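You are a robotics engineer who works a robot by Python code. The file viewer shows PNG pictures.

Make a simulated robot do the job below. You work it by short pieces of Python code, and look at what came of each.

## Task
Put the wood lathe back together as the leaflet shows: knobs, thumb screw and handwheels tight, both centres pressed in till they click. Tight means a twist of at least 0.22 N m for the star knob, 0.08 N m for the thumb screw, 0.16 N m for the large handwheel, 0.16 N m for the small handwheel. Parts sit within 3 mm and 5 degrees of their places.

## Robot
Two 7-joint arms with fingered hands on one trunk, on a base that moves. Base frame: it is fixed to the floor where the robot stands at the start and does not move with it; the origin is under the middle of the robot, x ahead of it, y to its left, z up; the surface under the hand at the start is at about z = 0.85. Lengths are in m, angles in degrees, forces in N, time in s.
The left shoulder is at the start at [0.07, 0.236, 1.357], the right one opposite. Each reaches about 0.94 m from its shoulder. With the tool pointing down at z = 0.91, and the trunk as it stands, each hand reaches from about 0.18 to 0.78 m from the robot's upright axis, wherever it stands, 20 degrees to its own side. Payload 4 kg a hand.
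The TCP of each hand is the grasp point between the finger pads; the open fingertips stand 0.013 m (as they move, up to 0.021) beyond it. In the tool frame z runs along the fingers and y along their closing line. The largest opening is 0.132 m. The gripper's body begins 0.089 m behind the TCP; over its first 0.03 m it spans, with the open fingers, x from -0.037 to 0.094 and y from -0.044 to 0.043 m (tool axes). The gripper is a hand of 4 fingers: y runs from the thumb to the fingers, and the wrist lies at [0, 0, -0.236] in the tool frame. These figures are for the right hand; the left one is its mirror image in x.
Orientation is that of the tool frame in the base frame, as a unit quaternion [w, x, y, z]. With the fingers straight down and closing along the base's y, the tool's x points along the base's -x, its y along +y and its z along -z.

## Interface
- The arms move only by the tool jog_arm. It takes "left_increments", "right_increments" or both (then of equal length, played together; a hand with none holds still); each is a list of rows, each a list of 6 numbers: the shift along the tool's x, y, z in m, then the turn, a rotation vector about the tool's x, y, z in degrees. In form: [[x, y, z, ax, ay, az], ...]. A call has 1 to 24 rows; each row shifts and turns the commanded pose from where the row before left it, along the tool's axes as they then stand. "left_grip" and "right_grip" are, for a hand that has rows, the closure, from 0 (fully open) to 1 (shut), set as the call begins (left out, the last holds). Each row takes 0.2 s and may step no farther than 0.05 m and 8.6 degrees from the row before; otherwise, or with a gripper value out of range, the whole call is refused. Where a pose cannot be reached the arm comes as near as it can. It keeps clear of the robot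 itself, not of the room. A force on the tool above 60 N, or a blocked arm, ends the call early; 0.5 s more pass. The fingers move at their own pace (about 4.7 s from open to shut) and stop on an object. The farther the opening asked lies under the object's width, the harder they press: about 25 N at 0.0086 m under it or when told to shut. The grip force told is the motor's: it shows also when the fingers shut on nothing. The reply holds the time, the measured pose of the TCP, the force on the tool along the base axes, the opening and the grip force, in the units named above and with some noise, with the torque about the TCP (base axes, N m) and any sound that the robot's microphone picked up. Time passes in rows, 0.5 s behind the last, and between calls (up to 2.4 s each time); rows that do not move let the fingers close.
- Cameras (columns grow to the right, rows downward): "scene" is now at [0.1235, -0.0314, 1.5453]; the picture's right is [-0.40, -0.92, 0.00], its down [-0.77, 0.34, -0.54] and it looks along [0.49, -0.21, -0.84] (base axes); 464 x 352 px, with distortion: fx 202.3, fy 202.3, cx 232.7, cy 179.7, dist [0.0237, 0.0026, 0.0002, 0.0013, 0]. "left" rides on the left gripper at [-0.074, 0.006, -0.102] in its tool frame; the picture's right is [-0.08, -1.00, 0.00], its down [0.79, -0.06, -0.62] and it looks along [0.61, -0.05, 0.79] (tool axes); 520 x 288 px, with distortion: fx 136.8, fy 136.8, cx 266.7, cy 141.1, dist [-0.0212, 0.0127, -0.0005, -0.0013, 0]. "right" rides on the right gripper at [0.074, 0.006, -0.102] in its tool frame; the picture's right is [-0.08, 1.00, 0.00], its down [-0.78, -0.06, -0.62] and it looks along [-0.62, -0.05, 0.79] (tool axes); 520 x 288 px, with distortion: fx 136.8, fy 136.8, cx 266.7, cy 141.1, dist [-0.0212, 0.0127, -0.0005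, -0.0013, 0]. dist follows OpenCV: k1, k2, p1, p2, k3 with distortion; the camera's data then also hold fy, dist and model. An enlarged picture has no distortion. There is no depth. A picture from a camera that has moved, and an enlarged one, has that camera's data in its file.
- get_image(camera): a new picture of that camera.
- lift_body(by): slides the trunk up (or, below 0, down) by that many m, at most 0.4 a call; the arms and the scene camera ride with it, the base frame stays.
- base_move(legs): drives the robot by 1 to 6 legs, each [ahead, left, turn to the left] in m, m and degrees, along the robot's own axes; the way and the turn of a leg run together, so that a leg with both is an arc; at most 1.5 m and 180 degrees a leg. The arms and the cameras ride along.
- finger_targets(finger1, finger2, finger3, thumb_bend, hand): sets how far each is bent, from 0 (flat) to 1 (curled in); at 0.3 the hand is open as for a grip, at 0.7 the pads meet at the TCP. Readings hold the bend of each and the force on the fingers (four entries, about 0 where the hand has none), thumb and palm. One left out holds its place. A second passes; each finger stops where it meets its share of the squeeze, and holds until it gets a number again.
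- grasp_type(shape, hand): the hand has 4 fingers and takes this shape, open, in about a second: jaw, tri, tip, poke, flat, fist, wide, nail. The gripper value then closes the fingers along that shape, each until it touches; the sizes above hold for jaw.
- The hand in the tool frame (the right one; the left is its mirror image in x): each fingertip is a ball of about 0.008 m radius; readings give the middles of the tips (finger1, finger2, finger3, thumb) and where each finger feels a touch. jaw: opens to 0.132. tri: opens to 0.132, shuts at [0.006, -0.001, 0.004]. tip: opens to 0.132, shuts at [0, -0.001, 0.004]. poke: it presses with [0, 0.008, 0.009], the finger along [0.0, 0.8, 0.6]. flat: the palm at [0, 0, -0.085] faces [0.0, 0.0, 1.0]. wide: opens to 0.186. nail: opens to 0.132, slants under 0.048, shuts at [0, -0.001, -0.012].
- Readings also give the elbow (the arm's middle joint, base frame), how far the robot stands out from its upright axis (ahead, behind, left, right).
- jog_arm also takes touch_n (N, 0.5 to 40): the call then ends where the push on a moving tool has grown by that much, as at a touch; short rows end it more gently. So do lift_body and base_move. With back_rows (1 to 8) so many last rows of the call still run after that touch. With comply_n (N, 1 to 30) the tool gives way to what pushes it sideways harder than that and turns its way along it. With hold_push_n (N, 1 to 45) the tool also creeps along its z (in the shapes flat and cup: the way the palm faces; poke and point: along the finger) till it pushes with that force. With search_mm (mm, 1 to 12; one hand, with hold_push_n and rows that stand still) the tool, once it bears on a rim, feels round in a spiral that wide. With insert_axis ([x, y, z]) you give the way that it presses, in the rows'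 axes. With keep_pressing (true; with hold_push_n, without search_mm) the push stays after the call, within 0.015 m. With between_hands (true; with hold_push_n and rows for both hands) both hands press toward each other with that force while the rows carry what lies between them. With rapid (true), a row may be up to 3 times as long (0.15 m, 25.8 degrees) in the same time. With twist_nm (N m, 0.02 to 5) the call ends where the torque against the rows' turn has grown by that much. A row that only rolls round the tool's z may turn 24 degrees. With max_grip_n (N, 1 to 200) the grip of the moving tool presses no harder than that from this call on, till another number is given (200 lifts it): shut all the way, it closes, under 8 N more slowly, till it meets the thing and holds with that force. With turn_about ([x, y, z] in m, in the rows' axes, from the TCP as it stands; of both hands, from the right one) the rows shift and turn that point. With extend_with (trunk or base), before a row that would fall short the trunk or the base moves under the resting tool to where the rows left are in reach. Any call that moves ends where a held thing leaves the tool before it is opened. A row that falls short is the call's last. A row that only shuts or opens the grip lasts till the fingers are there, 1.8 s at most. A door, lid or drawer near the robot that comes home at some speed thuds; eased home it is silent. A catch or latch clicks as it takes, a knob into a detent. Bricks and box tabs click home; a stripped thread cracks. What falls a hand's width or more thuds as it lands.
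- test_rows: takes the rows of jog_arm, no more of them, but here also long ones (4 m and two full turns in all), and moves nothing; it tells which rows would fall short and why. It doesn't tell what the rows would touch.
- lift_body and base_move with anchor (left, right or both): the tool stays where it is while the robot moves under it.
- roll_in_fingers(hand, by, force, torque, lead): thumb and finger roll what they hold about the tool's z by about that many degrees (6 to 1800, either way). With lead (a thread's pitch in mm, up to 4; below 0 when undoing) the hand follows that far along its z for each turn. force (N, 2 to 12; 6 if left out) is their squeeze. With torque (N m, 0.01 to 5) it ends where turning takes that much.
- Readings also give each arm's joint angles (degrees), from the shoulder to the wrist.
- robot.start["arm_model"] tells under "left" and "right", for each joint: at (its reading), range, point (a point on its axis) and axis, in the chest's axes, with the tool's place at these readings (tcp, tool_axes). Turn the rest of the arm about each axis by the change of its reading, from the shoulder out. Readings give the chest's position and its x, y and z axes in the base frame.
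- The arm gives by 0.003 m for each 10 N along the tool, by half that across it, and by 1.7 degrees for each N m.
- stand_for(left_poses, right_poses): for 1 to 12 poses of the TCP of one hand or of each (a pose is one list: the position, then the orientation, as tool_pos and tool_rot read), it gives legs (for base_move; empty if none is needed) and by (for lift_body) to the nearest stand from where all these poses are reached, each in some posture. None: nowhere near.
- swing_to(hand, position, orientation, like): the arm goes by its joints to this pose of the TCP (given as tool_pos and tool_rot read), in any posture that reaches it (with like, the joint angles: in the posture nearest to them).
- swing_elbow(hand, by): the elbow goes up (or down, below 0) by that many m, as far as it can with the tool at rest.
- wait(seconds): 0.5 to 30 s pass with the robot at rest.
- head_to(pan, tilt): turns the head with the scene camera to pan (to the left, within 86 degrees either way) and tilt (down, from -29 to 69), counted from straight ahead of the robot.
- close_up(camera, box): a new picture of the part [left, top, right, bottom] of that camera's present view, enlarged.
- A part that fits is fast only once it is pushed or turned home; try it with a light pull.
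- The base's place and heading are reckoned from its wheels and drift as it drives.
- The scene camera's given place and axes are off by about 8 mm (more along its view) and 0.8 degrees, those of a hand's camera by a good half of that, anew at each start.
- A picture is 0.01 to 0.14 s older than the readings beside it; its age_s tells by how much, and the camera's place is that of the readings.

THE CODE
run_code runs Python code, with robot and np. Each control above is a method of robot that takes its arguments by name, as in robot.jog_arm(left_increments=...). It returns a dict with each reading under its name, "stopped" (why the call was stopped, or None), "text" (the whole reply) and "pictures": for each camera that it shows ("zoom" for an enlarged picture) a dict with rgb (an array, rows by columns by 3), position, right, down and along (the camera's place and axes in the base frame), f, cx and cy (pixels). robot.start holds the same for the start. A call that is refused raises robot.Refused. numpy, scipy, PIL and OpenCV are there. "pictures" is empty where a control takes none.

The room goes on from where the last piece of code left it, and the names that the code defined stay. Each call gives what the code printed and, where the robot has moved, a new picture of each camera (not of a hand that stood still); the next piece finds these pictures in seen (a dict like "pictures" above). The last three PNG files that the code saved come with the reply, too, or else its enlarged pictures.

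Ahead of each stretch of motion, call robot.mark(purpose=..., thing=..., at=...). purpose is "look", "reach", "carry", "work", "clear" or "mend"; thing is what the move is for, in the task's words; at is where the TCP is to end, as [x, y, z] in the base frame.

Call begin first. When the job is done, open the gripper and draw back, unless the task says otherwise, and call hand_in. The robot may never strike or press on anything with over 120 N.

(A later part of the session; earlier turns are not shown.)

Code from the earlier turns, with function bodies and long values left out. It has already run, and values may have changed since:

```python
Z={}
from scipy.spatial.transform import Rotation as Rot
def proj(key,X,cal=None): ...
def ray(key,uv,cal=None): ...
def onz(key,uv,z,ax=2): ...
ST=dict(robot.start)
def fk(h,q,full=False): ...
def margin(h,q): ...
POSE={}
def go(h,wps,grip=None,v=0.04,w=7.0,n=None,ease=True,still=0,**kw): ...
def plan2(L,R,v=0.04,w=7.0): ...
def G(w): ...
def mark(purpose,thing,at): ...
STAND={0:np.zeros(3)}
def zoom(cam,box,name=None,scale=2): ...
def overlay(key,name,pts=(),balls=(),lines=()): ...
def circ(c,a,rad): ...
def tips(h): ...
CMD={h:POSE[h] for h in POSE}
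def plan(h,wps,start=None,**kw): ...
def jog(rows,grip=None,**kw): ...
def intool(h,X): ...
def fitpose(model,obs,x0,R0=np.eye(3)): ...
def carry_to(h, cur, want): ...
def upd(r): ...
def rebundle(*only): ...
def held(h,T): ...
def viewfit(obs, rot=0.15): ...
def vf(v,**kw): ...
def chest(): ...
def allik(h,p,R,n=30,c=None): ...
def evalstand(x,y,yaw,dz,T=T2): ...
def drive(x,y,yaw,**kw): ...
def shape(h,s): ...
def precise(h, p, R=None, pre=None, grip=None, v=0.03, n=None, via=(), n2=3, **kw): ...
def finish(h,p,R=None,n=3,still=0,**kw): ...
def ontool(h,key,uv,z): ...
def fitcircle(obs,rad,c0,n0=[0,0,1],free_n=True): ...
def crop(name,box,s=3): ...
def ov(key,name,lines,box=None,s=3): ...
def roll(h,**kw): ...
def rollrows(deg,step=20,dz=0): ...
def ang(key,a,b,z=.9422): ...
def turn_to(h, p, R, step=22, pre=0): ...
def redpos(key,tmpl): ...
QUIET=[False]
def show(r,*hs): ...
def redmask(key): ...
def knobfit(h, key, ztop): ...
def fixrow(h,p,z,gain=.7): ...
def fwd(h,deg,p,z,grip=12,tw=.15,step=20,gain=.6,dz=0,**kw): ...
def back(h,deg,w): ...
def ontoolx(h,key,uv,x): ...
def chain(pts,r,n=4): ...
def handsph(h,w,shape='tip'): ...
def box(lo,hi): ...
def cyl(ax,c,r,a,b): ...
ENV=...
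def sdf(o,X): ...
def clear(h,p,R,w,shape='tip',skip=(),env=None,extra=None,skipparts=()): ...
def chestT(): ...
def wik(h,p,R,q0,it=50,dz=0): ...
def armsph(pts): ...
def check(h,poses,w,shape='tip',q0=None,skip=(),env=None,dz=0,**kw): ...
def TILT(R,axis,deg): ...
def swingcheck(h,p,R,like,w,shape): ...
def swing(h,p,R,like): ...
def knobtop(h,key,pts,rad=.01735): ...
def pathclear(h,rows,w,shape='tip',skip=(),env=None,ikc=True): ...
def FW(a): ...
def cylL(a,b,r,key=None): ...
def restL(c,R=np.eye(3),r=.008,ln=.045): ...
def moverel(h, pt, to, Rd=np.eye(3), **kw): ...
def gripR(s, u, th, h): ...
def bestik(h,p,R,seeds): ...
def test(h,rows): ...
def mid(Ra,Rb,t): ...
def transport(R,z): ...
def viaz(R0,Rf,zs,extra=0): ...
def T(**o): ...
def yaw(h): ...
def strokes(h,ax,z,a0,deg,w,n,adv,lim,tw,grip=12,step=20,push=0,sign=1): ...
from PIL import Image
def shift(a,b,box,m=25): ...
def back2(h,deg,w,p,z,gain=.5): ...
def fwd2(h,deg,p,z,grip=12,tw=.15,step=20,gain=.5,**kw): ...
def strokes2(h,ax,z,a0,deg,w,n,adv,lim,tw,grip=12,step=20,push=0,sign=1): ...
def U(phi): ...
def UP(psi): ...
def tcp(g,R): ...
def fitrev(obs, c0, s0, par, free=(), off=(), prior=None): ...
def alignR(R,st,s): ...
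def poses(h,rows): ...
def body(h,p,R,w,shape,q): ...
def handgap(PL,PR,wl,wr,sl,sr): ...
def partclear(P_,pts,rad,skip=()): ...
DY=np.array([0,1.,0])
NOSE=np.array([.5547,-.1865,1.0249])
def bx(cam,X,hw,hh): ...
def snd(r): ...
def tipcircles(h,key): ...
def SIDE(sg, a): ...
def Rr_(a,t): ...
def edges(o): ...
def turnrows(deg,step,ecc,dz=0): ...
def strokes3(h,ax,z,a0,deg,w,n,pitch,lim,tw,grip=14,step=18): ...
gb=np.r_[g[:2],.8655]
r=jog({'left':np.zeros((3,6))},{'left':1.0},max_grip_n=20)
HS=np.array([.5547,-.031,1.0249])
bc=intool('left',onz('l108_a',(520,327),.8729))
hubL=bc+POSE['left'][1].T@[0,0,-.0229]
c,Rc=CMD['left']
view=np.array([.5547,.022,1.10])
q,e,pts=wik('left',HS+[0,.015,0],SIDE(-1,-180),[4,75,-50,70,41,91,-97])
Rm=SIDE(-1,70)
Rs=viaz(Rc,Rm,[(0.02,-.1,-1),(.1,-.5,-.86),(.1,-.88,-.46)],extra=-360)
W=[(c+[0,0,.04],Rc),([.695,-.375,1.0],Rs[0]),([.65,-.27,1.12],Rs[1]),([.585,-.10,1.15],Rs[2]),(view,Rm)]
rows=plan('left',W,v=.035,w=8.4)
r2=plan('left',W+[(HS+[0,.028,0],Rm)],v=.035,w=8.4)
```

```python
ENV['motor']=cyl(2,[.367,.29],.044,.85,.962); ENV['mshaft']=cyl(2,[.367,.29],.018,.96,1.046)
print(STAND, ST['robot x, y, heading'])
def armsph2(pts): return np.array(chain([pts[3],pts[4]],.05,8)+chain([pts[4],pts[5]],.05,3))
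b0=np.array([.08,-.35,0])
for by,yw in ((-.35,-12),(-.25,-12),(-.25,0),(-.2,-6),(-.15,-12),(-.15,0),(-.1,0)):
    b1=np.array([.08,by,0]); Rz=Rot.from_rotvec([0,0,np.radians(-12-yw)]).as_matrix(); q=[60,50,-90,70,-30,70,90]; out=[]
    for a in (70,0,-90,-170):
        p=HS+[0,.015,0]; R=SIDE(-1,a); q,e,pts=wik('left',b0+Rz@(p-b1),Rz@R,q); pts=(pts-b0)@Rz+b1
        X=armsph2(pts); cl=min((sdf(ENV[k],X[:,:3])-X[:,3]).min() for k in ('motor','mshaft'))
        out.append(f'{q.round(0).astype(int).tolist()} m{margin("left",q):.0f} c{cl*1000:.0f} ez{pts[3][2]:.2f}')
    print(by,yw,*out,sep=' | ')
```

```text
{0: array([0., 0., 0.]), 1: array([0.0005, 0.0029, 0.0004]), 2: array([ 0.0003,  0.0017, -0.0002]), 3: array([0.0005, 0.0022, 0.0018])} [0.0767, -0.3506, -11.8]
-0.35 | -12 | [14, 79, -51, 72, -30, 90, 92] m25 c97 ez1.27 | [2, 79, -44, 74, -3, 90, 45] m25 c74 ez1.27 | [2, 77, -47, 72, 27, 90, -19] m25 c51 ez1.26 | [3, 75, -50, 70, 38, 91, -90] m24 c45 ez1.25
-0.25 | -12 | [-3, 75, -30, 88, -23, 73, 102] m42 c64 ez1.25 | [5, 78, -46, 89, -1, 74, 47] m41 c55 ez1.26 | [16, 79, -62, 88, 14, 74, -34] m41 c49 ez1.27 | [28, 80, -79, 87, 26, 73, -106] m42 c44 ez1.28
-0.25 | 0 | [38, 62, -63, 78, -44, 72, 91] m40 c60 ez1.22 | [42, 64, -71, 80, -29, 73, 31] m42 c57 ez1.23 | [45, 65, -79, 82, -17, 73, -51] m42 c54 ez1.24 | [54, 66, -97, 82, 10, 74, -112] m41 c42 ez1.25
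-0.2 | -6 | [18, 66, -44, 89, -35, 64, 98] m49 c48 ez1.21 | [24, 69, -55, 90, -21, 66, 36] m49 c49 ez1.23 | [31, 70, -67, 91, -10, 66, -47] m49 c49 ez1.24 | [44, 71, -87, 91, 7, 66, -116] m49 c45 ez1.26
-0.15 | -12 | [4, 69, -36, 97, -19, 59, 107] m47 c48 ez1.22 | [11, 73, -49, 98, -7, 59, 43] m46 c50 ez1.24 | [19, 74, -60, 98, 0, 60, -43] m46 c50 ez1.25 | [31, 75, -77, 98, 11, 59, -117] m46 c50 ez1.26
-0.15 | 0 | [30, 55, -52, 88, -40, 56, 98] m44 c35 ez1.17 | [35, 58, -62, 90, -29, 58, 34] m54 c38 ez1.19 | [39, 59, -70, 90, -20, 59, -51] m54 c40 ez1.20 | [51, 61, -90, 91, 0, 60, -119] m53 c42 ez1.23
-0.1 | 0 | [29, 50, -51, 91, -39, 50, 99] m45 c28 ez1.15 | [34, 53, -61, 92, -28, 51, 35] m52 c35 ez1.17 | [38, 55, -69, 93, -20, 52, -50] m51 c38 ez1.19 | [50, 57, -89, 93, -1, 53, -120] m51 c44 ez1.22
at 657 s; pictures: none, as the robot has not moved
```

```python
mark('carry','large handwheel',HS+[0,.012,0])
cr,Rcr=CMD['right']
WL=[(c+[0,0,.04],Rc),([.69,-.375,1.0],Rs[0]),([.63,-.30,1.14],Rs[1])]
WR=[([.46,-.76,1.15],TILT(Rcr,[1,0,0],-20))]
rr=plan2(WL,WR,v=.03,w=7.5); print(len(rr['left']))
assert test('left',rr['left']) and test('right',rr['right'])
assert pathclear('left',rr['left'],.058,'jaw')>.012 and pathclear('right',rr['right'],.07,'tip')>.03
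print([clear('right',np.array(WR[0][0])+[0,d,0],WR[0][1],.07) for d in (.1,.2,.25)],[clear('left',np.array(WL[2][0])+[0,d,0],WL[2][1],.06,'jaw') for d in (.1,.2,.25)])
r=jog(rr)
Z['l109_a']=zoom('left',[195,88,335,176],'a.png')
assert r['left_finger forces'][4]>10
r=drive(.08,-.17,-6)
```

```text
18
left every row is in reach
right every row is in reach
clear [12, 33, 31, 31, 32, 36, 41, 47, 54, 61, 68, 73, 80, 90, 101, 114, 119, 119] (0.0121, 'mid', 'table') 
 margins [19, 15, 13, 12, 13, 13, 14, 14, 15, 16, 17, 18, 19, 20, 21, 21, 21, 21] [101.  59. -93. 116. -62.  12.  54.]
clear [96, 100, 105, 110, 115, 121, 127, 133, 138, 144, 149, 155, 160, 166, 172, 178, 182, 184] (0.0969, 'mid', 'yellow2') 
 margins [25, 27, 28, 27, 26, 25, 24, 22, 21, 19, 18, 16, 14, 13, 11, 10, 8, 8] [ 109.   70. -116.   87.  -75.   64.   74.]
[(0.1145, 'idle', 'yellow2'), (0.1013, 'idle', 'yellow2'), (0.1022, 'idle', 'barrel')] [(0.0657, 'thumb', 'head'), (0.0631, 'thumb', 'head'), (0.071, 'thumb', 'head')]
t 661.0 stopped: None
  * left_touch [[-0.0181, 0.0206, 0.0053], [-0.0004, 0.0271, 0.0048], [0.0201, 0.0189, 0.0055], [0.001, -0.0304, 0.0026]]
  * left joints allow a turn about the tool's z of [230.0, -120.0]
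  * right joints allow a turn about the tool's z of [100.0, -260.0]
  left pos [ 0.6299 -0.3006  1.139 ] cmd-pos [0.1 0.6 1. ] z [ 0.0979 -0.5088 -0.8553] y [-0.3594 -0.8195  0.4463]
   F [0.2, -0.5, -0.4] M [-0.01, -0.01, -0.01] w 0.0452 gf 20.5 ff [6.8, 6.1, 6.2, 0.0, 19.1, 0.0] q [94.1, 60.1, -84.6, 116.0, -65.9, 10.7, 52.6]
  right pos [ 0.4582 -0.7539  1.1495] cmd-pos [ 1.8 -6.1  0.5] z [ 0.0076  0.8477 -0.5304] y [0.9096 0.2145 0.3559]
   F [-0.1, 0.0, 0.1] M [-0.03, 0.02, 0.03] w 0.0699 gf 0.0 ff [0.0, 0.0, 0.0, 0.1, 0.0, 0.0] q [108.3, 72.8, -114.0, 90.5, -73.2, 62.6, 77.1]
[-0.02632149651763848, 0.17794831277535345, 5.857101461781]
t 663.1 stopped: None
  * left_touch [[-0.0194, 0.0207, 0.0053], [-0.0009, 0.0271, 0.0047], [0.0196, 0.0179, 0.0046], [0.0013, -0.0299, 0.0032]]
  left pos [ 0.6226 -0.0608  1.1403] cmd-pos [0. 0. 0.] z [ 0.152  -0.4968 -0.8545] y [-0.271  -0.8523  0.4473]
   F [0.7, 0.7, -0.6] M [-0.01, 0.0, 0.0] w 0.0452 gf 19.8 ff [6.8, 6.1, 6.1, 0.0, 19.2, 0.1] q [94.1, 60.1, -84.6, 116.0, -65.9, 10.7, 52.6]
  right pos [ 0.4989 -0.5313  1.1503] cmd-pos [0. 0. 0.] z [-0.0821  0.8432 -0.5313] y [0.8819 0.3098 0.3555]
   F [0.4, 0.3, -0.2] M [0.01, 0.01, 0.01] w 0.0699 gf 0.1 ff [0.0, 0.1, 0.0, 0.0, 0.1, 0.0] q [108.3, 72.8, -114.0, 90.4, -73.3, 62.6, 77.0]
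[0.0793, -0.1708, -5.8] [0.0838, -0.1697, 1.3555]
at 663 s; pictures: scene, right, left, a.png
```

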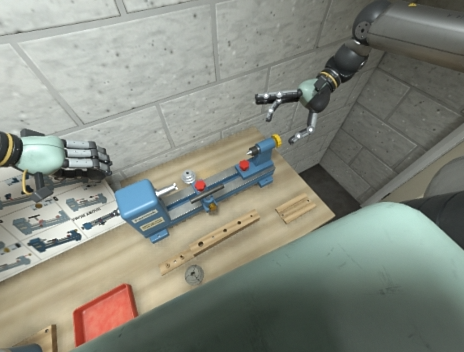

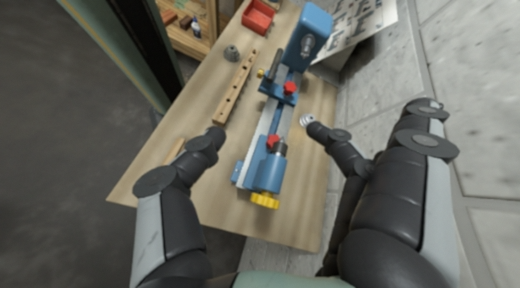

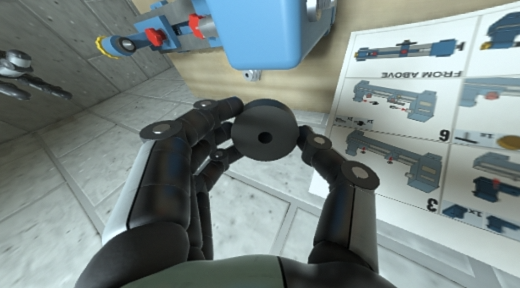

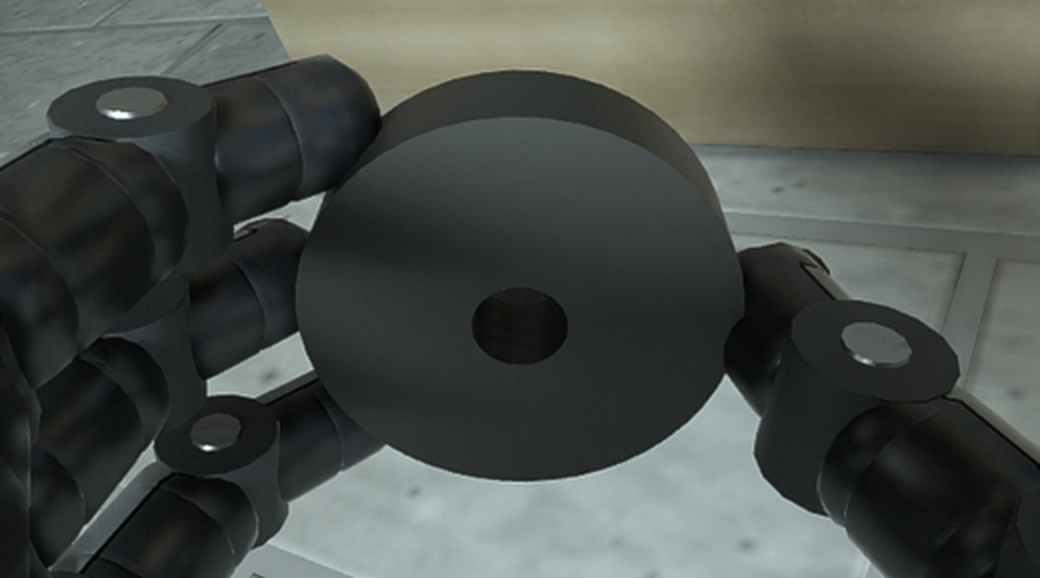

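```python
Z['s110_a']=zoom('scene',bx('scene',HS-[0,.008,0],20,15),None)
Z['l110_a']=zoom('left',[285,0,355,42],None)
Lc=[circ(HS,DY,.005),circ(HS-[0,.013,0],DY,.018),[HS,HS-[0,.013,0]]]
ov('s110_a','a.png',Lc,s=1); ov('l110_a','b.png',Lc,s=1)
Z['r110_y']=zoom('right',bx('right',[.554,-.572,1.025],28,18),None)
Z['r110_b']=zoom('right',bx('right',POSE['left'][0],22,14),None) if proj('r_tmp',POSE['left'][0])[1]>20 else Z['r110_y']
Image.fromarray(np.vstack([Z['r110_y']['rgb'],Z['r110_b']['rgb']])).resize((1040,1156)).save('c.png')
```

```text
at 663 s; pictures: a.png, b.png, c.png
```

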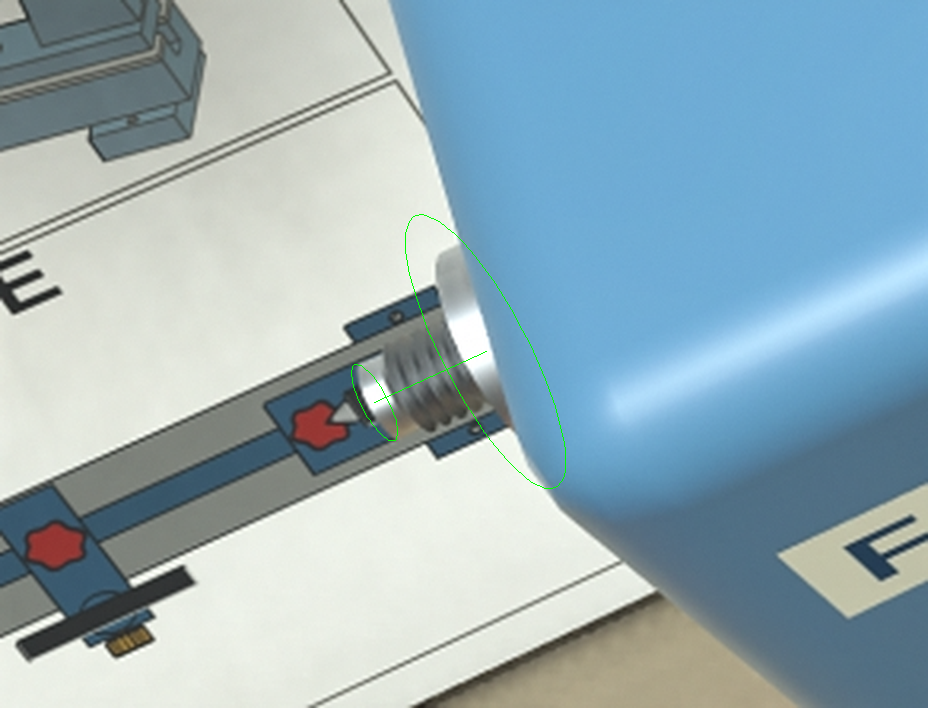

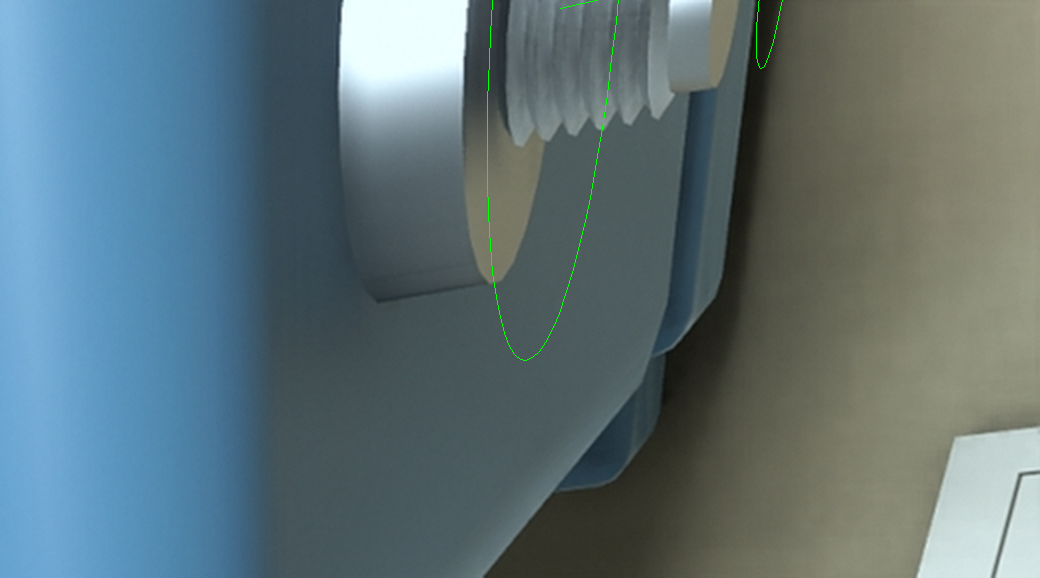

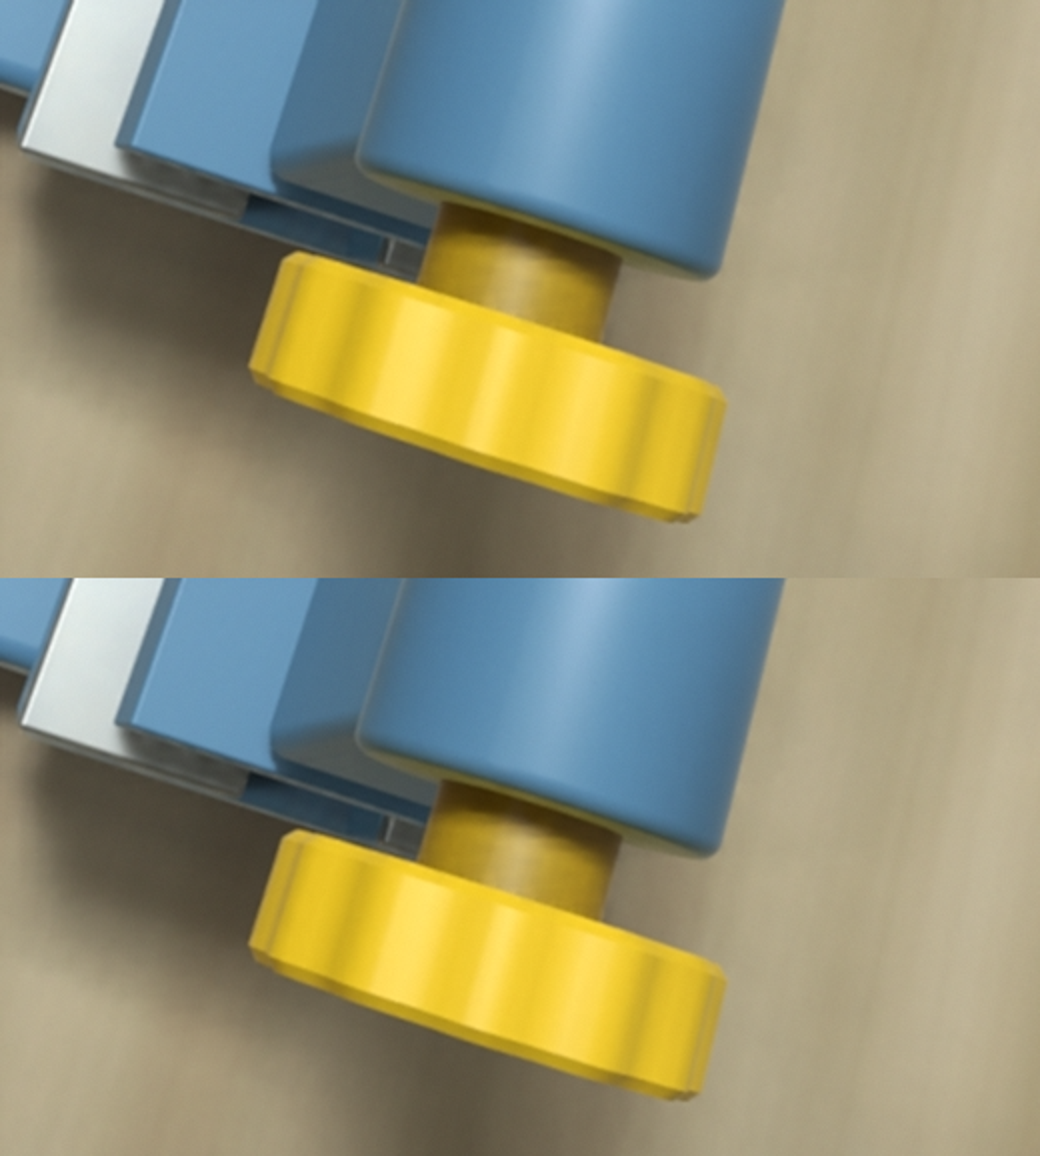

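```python
on={'l110_a':[('c',0,'rt',[(713,10),(711,60),(717,87),(730,55),(737,10)]),('c','Lc','rc',[(466,20),(463,140),(472,245),(493,283),(520,245),(543,150)]),('s',0,'rs',[(520,146),(657,120)])],
    's110_a':[('p',0,0,[(377,402)]),('c',0,'rt',[(358,367),(397,439)]),('s',0,'rs',[(390,343),(432,428)]),('c','Lc','rc',[(440,256),(437,290),(455,350),(492,410)])]}
cn,sn,qn=fitrev(on,HS,DY,dict(rt=.0048,rc=.0135,rs=.006,Lc=-.014),free=('rt','rc','rs','Lc'),prior=lambda c,s:[s[0]*1e3,s[2]*1e3])
HS2=cn.copy(); Rm=SIDE(-1,70); c,Rc=CMD['left']
pre=HS2+[0,.014,0]-Rm@hubL
W=[([.585,-.005,1.125],mid(Rc,Rm,.55)),([.56,.016,1.07],mid(Rc,Rm,.92)),(pre,Rm)]
rows=plan('left',W,v=.02,w=7); print(len(rows),pre)
test('left',rows); pathclear('left',rows,.058,'jaw'); partclear(poses('left',rows),[[x*.02,y*.02,.008] for x,y in ((1,0),(-1,0),(0,1),(0,-1))],.011)
```

```text
c [ 0.5537 -0.033   1.0272] s [ 0.0022  1.     -0.0015] {'rt': np.float64(0.0062), 'rc': np.float64(0.014), 'rs': np.float64(0.0064), 'Lc': np.float64(-0.013)} {} rms mm 0.483 sd [0.1 0.  0.1] [0.1 0.1]
19 [0.5549 0.0002 1.0271]
left every row is in reach
clear [60, 58, 56, 56, 56, 57, 58, 60, 61, 61, 62, 59, 55, 52, 48, 43, 35, 31, 30] (0.0305, 'thumb', 'hstud') 
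 margins [19, 21, 22, 23, 24, 26, 27, 29, 31, 34, 38, 42, 45, 46, 47, 48, 49, 51, 51] [ 24.  68. -55.  92. -21.  63. 107.]
part [55, 56, 54, 53, 53, 53, 54, 55, 55, 55, 54, 52, 51, 48, 39, 31, 20, 14, 14] (0.01425363603641902, 'hstud')
at 663 s; pictures: scene
```

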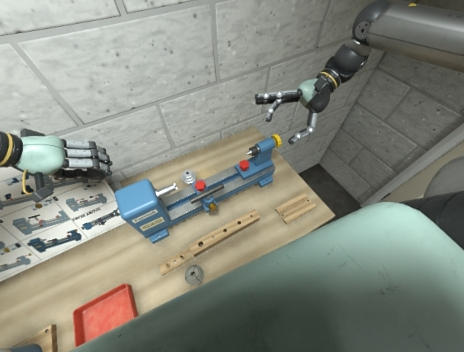

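```python
pre=np.array([.5542,-.033,1.0260])+[0,.013,0]-Rm@hubL
W[-1]=(pre,Rm); rows=plan('left',W,v=.02,w=7)
r=jog({'left':rows}); print(r['left_elbow'])
SB2=bx('scene',HS+[0,.005,0],26,20)
Z['s111_a']=zoom('scene',SB2,'a.png')
Z['l111_a']=zoom('left',[185,50,345,170],'b.png')
Z['r111_a']=zoom('right',bx('right',HS+[0,.0,0.02],22,14),'c.png')
```

```text
t 667.2 stopped: None
  * left_touch [[-0.0188, 0.0207, 0.0041], [-0.0006, 0.0271, 0.0061], [0.021, 0.0184, 0.0053], [0.0007, -0.0302, 0.0027]]
  * left joints allow a turn about the tool's z of [330.0, -100.0]
  left pos [ 0.5573 -0.0005  1.0275] cmd-pos [-2.  -0.4 -1.6] z [ 0.0033 -1.      0.0046] y [0.9385 0.0047 0.3452]
   F [-0.5, 0.8, -0.6] M [0.05, 0.01, 0.0] w 0.0452 gf 19.5 ff [6.6, 6.1, 6.4, 0.0, 19.1, 0.1] q [34.8, 70.7, -73.4, 92.8, -3.2, 64.1, 117.0]
[0.2956, 0.364, 1.2432]
at 667 s; pictures: scene, left, a.png, b.png, c.png
```

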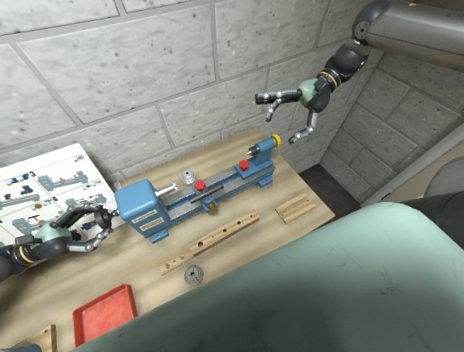

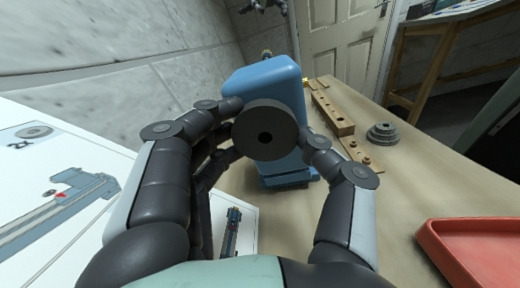

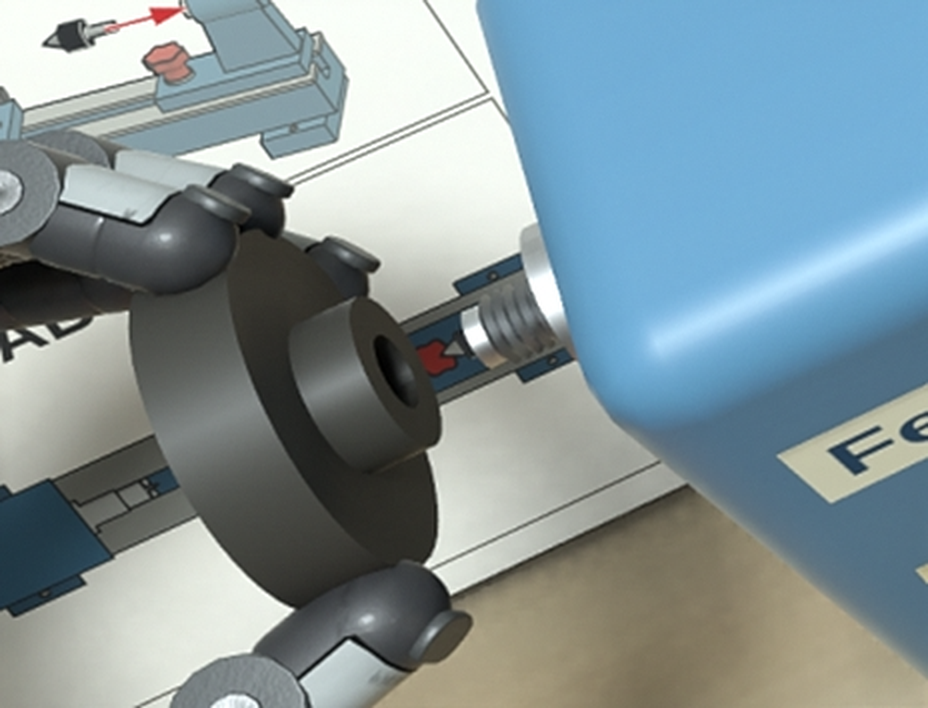

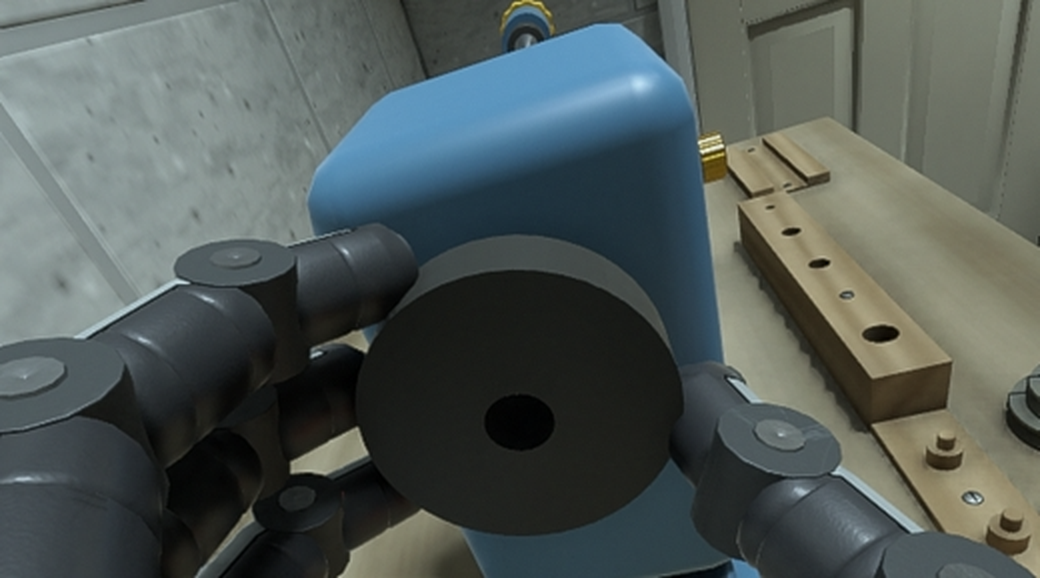

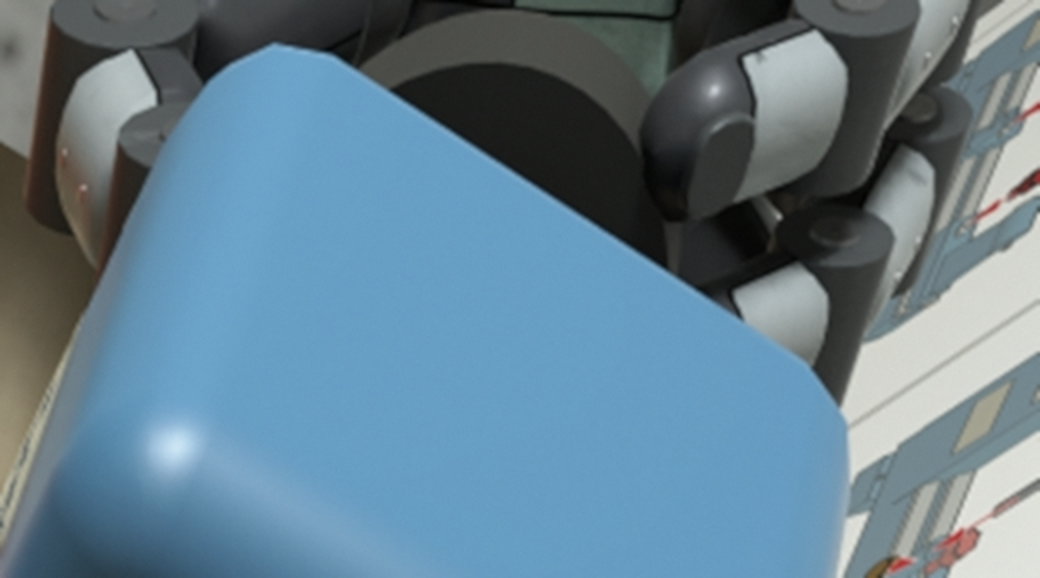

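```python
p,R=POSE['left']; hub=p+R@hubL; print('hub by hand',hub)
def sidex(uv,sg,y0=-.066,rr=.012):
    o,d=ray('l111_a',uv); d=d[:2]/np.linalg.norm(d[:2]); x=o[0]+d[0]*(y0-o[1])/d[1]; return x-sg*rr/abs(d[1])+sg*rr
xs=[sidex(uv,-1) for uv in [(704,200),(722,355)]],[sidex(uv,1) for uv in [(311,218),(366,335),(478,567)]]; print(xs,(np.mean(xs[0])+np.mean(xs[1]))/2)
hs=onz('s111_a',(396,371),hub[2]); print('hub by scene',hs)
for z in (1.024,1.026,1.028): print('stud',onz('s111_a',(477,338),z))
print('cone tip by left',onz('l111_a',(527,37),-.459,ax=1))
```

```text
hub by hand [ 0.5562 -0.0196  1.0277]
([np.float64(0.5087371885202128), np.float64(0.5089755360516602)], [np.float64(0.6024661291043903), np.float64(0.603197186139717), np.float64(0.6043335655375215)]) 0.5560943279399064
hub by scene [ 0.5537 -0.0199  1.0277]
stud [ 0.5555 -0.0308  1.024 ]
stud [ 0.5542 -0.0314  1.026 ]
stud [ 0.5528 -0.0321  1.028 ]
cone tip by left [ 0.5534 -0.459   1.0354]
at 667 s; pictures: none, as the robot has not moved
```

```python
c,Rc=CMD['left']; p0=POSE['left'][0].copy(); d=np.array([-.0005,0,-.0005])
mark('work','large handwheel',p0+[0,-.025,0])
r=go('left',[(c+d+[0,-.007,0],None),(c+d+[0,-.024,0],None)],n=11,ease=False,touch_n=3); snd(r)
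print(POSE['left'][0]-p0)
Z['s112_a']=zoom('scene',SB2,'a.png')
Z['l112_a']=zoom('left',[185,50,345,170],'b.png')
SB3=bx('scene',NOSE-[0,.015,0],20,15); Z['s112_n']=zoom('scene',SB3,'c.png')
```

```text
t 670.0 stopped: stopped in row 11 (left hand): the force on the tool changed by as much as was asked; the commanded pose now lies on the row's line, as far along as the tool got
  * left_touch [[-0.0188, 0.021, 0.0049], [-0.0005, 0.0273, 0.005], [0.0197, 0.0183, 0.0054], [0.0012, -0.0303, 0.0032]]
  * left joints allow a turn about the tool's z of [320.0, -90.0]
  * stopped in row 11 (left hand) the force on the tool changed by as much as was asked; the commanded pose now lies on the row's line, as far along as the tool got
  left pos [ 0.5581 -0.0203  1.0265] cmd-pos [0. 0. 0.] z [ 0.0053 -1.      0.0039] y [0.9389 0.0063 0.3443]
   F [-0.4, 0.0, -0.3] M [0.0, 0.0, 0.04] w 0.0448 gf 20.0 ff [6.9, 5.9, 6.6, 0.0, 19.3, 0.0] q [34.7, 69.4, -73.1, 94.2, -3.7, 61.3, 116.7]
SOUND: []
[ 0.0008 -0.0198 -0.001 ]
at 670 s; pictures: scene, left, a.png, b.png, c.png
```

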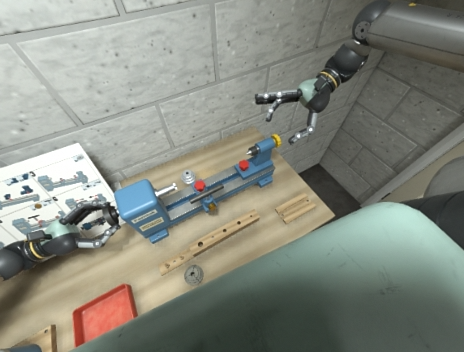

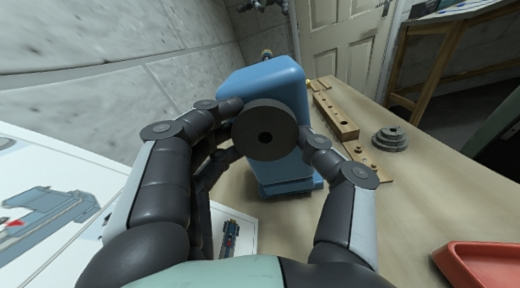

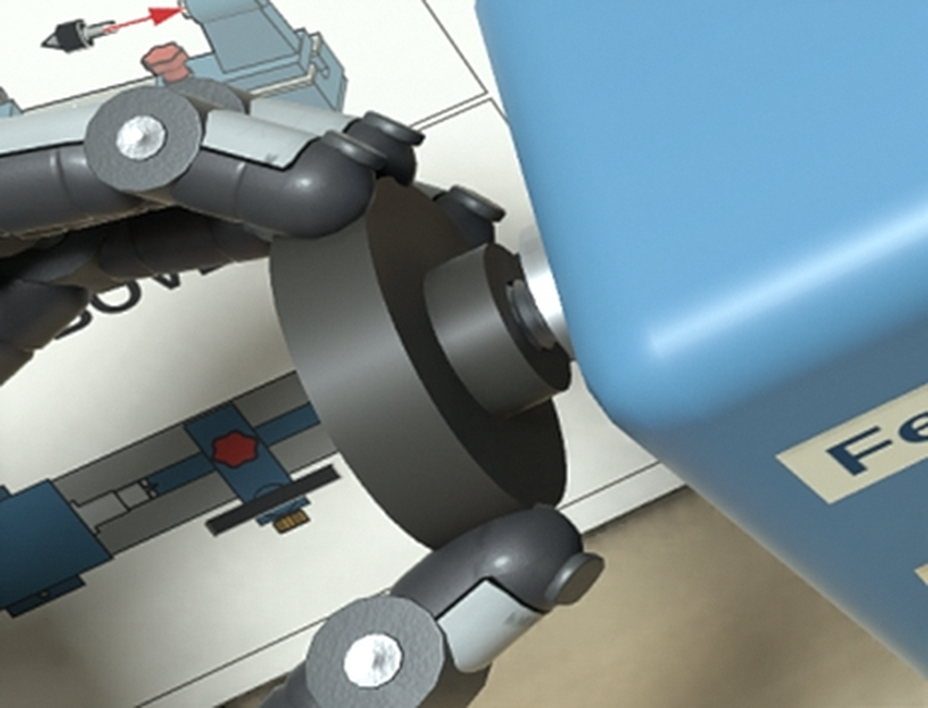

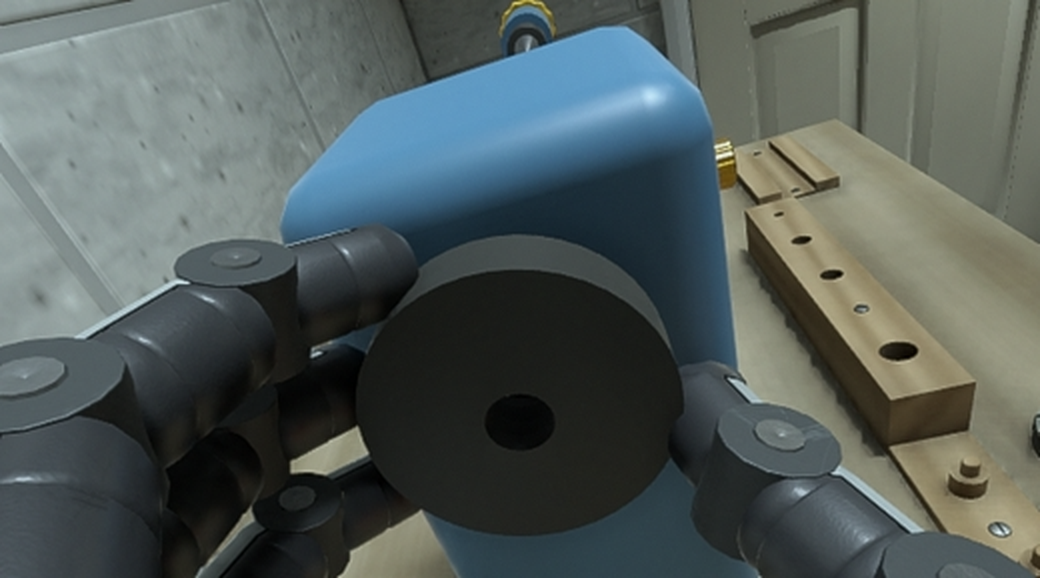

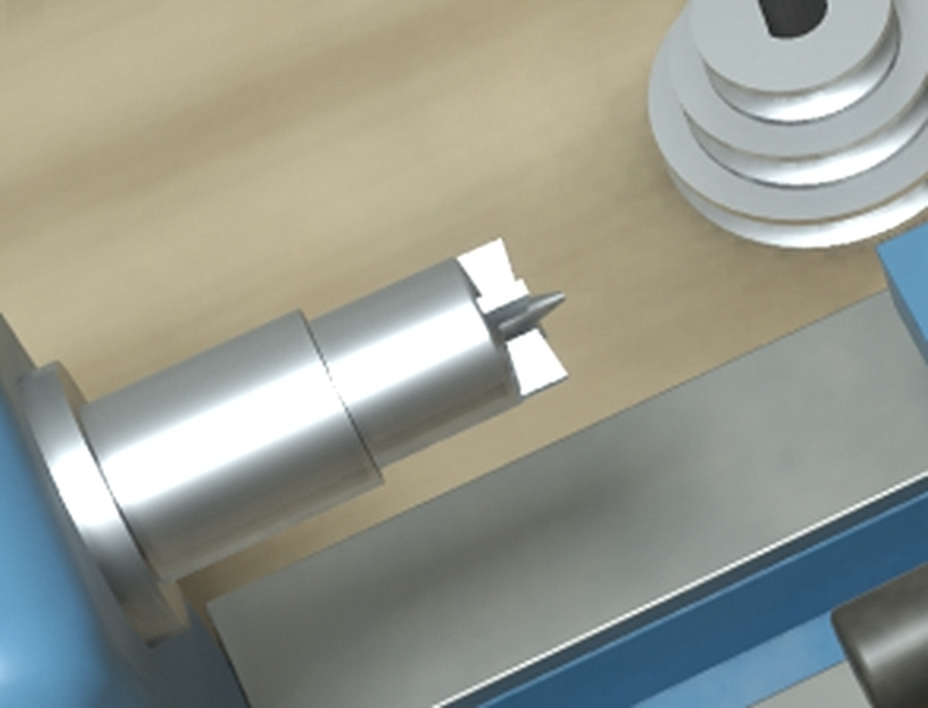

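```python
def motorgap():
    c,Rc=chestT(); pts=fk('left',np.array(ST['left_joint angles']),True)[2]@Rc.T+c; X=armsph2(pts)
    return round(min((sdf(ENV[k],X[:,:3])-X[:,3]).min() for k in ('motor','mshaft','leaflet','tray')),3)
print(motorgap()); assert test('left',rollrows(240,15))
p1=POSE['left'][0].copy()
for i in range(2):
    r=jog({'left':turnrows(120,15,hubL)},hold_push_n=2.5,twist_nm=.15); snd(r); print(POSE['left'][0]-p1,yaw('left'),motorgap())
    if r['stopped'] or motorgap()<.02: break
Z['s113_a']=zoom('scene',SB2,'a.png'); Z['s113_n']=zoom('scene',SB3,'c.png')
```

```text
0.045
left every row is in reach
t 672.0 stopped: None
  * left_touch [[-0.0187, 0.0218, 0.0045], [-0.0004, 0.0267, 0.0049], [0.0202, 0.0182, 0.0051], [0.0003, -0.0298, 0.0025]]
  * left joints allow a turn about the tool's z of [200.0, -210.0]
  left pos [ 0.5543 -0.0209  1.0271] cmd-pos [0. 0. 0.] z [-0.0036 -1.      0.0006] y [-0.7668  0.0032  0.6419]
   F [1.4, 1.9, 2.5] M [-0.03, 0.02, -0.07] w 0.0451 gf 20.3 ff [6.8, 6.4, 7.4, 0.1, 18.9, 0.0] q [47.8, 70.1, -92.0, 94.5, 9.8, 61.1, 4.6]
SOUND: []
[-0.0038 -0.0006  0.0006] -50.064493286650006 0.045
t 674.1 stopped: None
  * left_touch [[-0.0192, 0.0211, 0.0045], [-0.0011, 0.0278, 0.0047], [0.0199, 0.0176, 0.0055], [0.0009, -0.0299, 0.0025]]
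  * left joints allow a turn about the tool's z of [80.0, -330.0]
  left pos [ 0.5556 -0.0219  1.0238] cmd-pos [0. 0. 0.] z [-0.0018 -1.     -0.0032] y [-0.176   0.0034 -0.9844]
   F [0.1, 1.0, 0.2] M [0.1, 0.03, -0.03] w 0.0451 gf 19.9 ff [7.3, 6.5, 7.0, 0.1, 19.6, 0.0] q [60.7, 68.5, -111.6, 93.7, 24.6, 59.8, -107.2]
SOUND: []
[-0.0025 -0.0016 -0.0027] -169.86207104890832 0.043
at 674 s; pictures: scene, left, a.png, c.png
```

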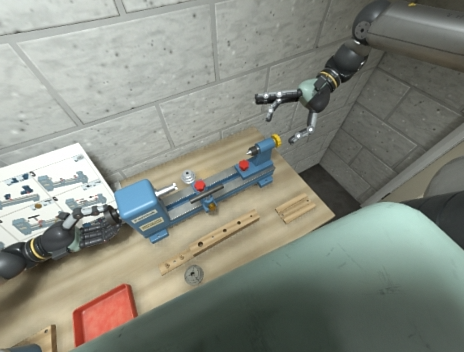

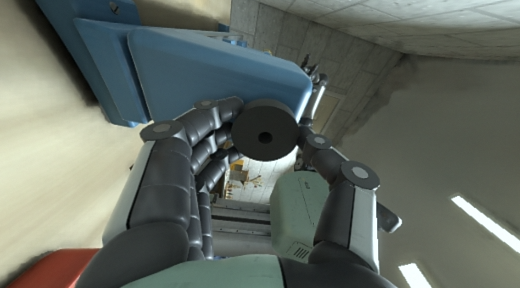

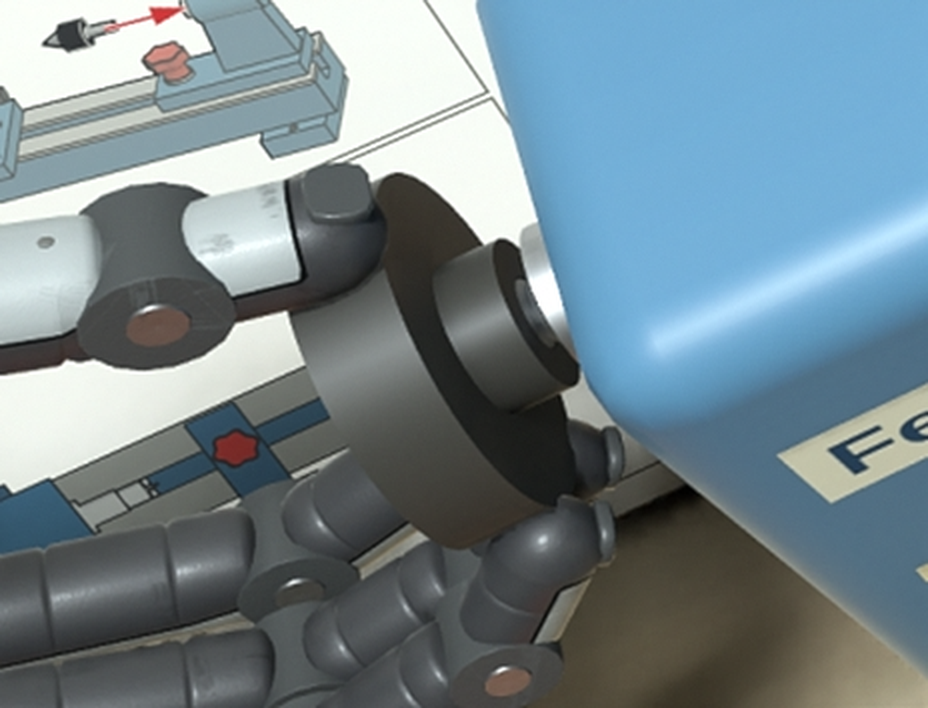

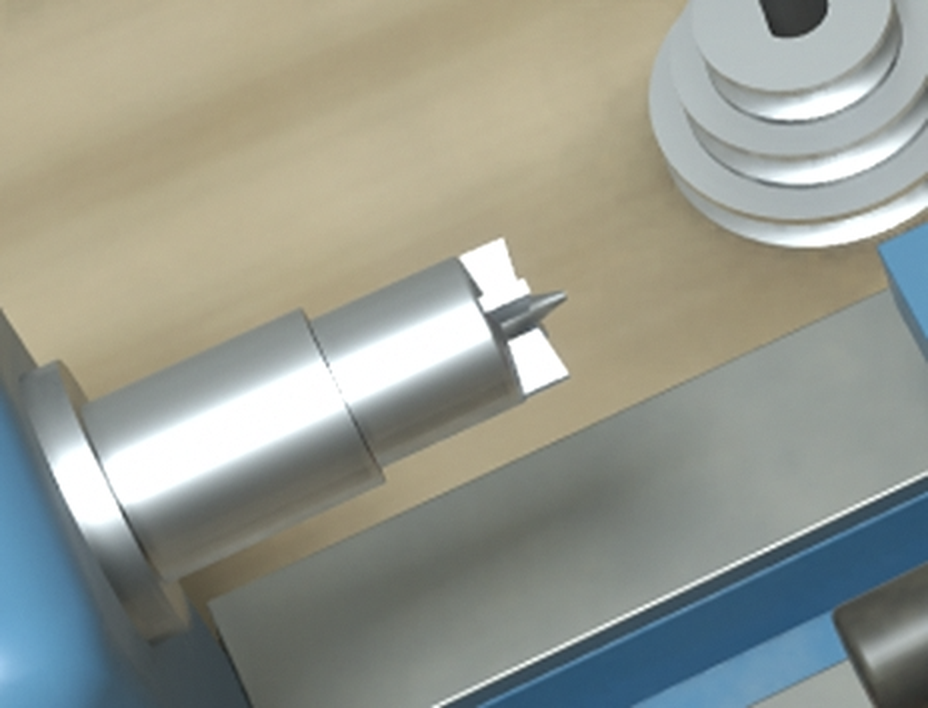

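```python
def strokes4(h,ax,z,a0,deg,w,n,pitch,lim,tw,grip=14,step=17):
    z=np.array(z,float)
    for i in range(n):
        r=jog({h:np.vstack([np.zeros((1,6)),rollrows(-((a0-yaw(h))%360),22.5)])},{h:G(w)})
        if r['stopped'] or motorgap()<.02: return r
        for k in range(2):
            adv=pitch*deg/720 if ax@z<lim else 0; R=rollrows(deg/2,step,adv)
            if k==0: r=jog({h:np.vstack([fixrow(h,ax,z,.7),np.zeros((4,6)),R])},{h:1.0},max_grip_n=grip,twist_nm=tw)
            else: r=jog({h:R},twist_nm=tw)
            ax+=z*adv
            if r['stopped'] or np.linalg.norm(r[h+'_wrist_force'])>10 or -np.array(r[h+'_moment'])@z>tw*.8 or motorgap()<.02: return r
    return r
ax5=np.array([.5560,-.0218,1.0257]); QUIET[0]=True
r=strokes4('left',ax5,-DY,88,270,.071,3,.00175,.027,.15); snd(r); print(motorgap(),r['left_joint angles'],r['left_finger forces'])
Z['s114_a']=zoom('scene',SB2,'a.png')
```

```text
t 678.8  [ 0.5555 -0.0229  1.0233] yaw 88 F [-0.3, 0.5, -0.4] M [0.05, -0.02, -0.01] w 0.0713 []
t 682.4  [ 0.5545 -0.024   1.0248] yaw -47 F [0.5, 1.1, -0.6] M [-0.01, 0.0, -0.01] w 0.0462 []
t 684.4  [ 0.5562 -0.024   1.0256] yaw 177 F [3.6, 2.6, 0.0] M [0.07, 0.01, 0.03] w 0.0457 []
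t 689.1  [ 0.5552 -0.0243  1.0248] yaw 89 F [0.4, -0.3, -0.7] M [-0.01, 0.01, 0.02] w 0.0713 []
t 692.2  [ 0.5536 -0.0248  1.0252] yaw -47 F [-2.9, -1.8, 0.4] M [-0.01, 0.06, -0.05] w 0.0461 []
t 694.2  [ 0.5575 -0.0248  1.0256] yaw 178 F [2.5, 0.5, -0.1] M [0.05, 0.03, 0.0] w 0.0447 []
t 698.2  [ 0.5566 -0.0267  1.0268] yaw 89 F [-0.7, -0.1, -0.2] M [-0.02, -0.02, 0.02] w 0.0724 []
t 701.2  [ 0.5544 -0.0252  1.0254] yaw -47 F [-1.0, 0.2, 0.0] M [-0.02, 0.03, 0.0] w 0.0449 []
t 703.4  [ 0.5564 -0.0259  1.0253] yaw 178 F [3.1, -0.6, -0.5] M [0.03, 0.02, -0.02] w 0.0443 []
SOUND: []
0.043 [61.3, 68.3, -112.3, 94.1, 25.3, 59.2, -118.9] [5.5, 3.9, 6.0, 0.0, 13.3, 0.0]
at 703 s; pictures: scene, left, a.png
```

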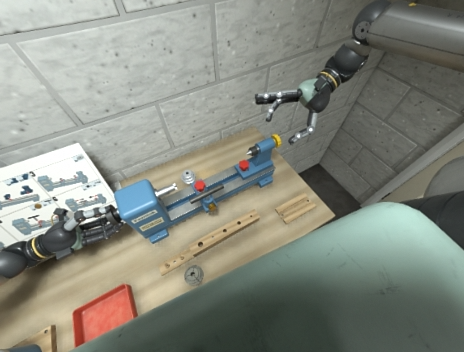

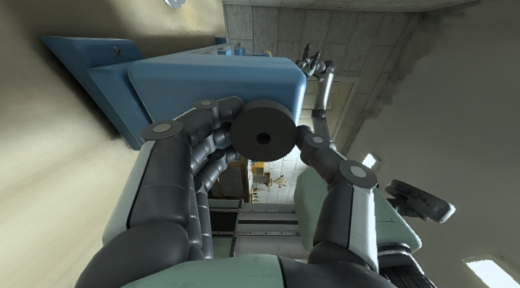

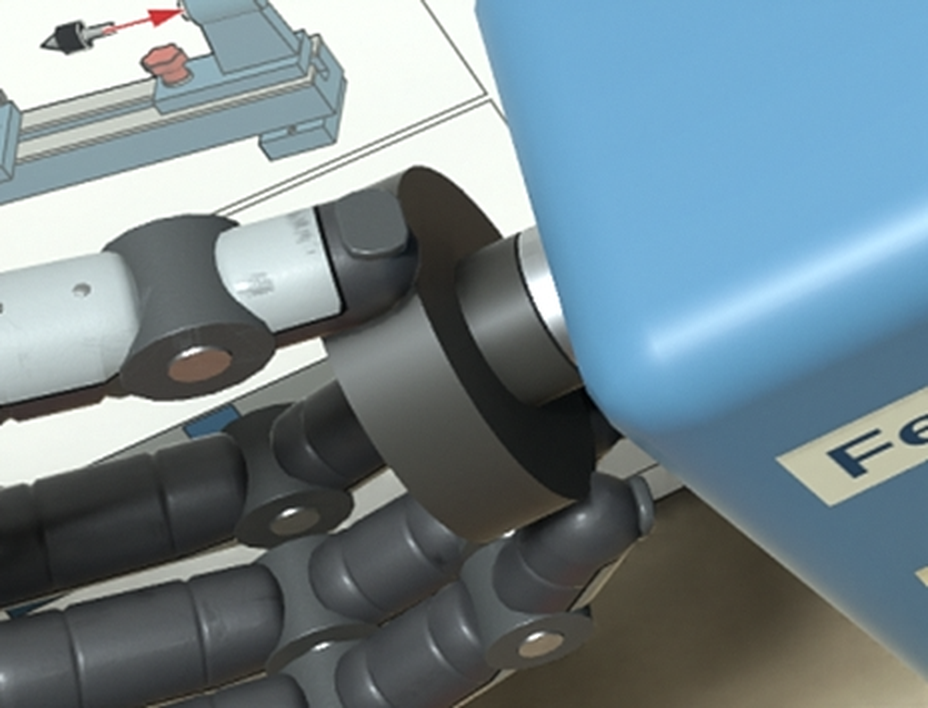

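```python
r=strokes4('left',ax5,-DY,88,270,.071,1,.00175,.0262,.15,grip=16,step=10); snd(r); print(motorgap(),r['left_joint angles'],r['left_finger forces'])
Z['s115_a']=zoom('scene',SB2,'a.png')
```

```text
t 707.5  [ 0.5556 -0.024   1.0268] yaw 88 F [-0.6, 0.1, -0.1] M [0.0, -0.01, -0.04] w 0.0725 []
t 711.8 stopped in row 19 (left hand): the torque grew by the amount asked; th [ 0.5546 -0.0287  1.0248] yaw -40 F [-0.5, -0.2, -0.6] M [-0.04, -0.18, -0.02] w 0.0447 []
SOUND: []
0.045 [43.3, 69.4, -85.6, 94.6, 5.2, 60.6, 11.7] [7.3, 5.4, 5.0, 0.0, 15.4, 0.0]
at 712 s; pictures: scene, left, a.png
```

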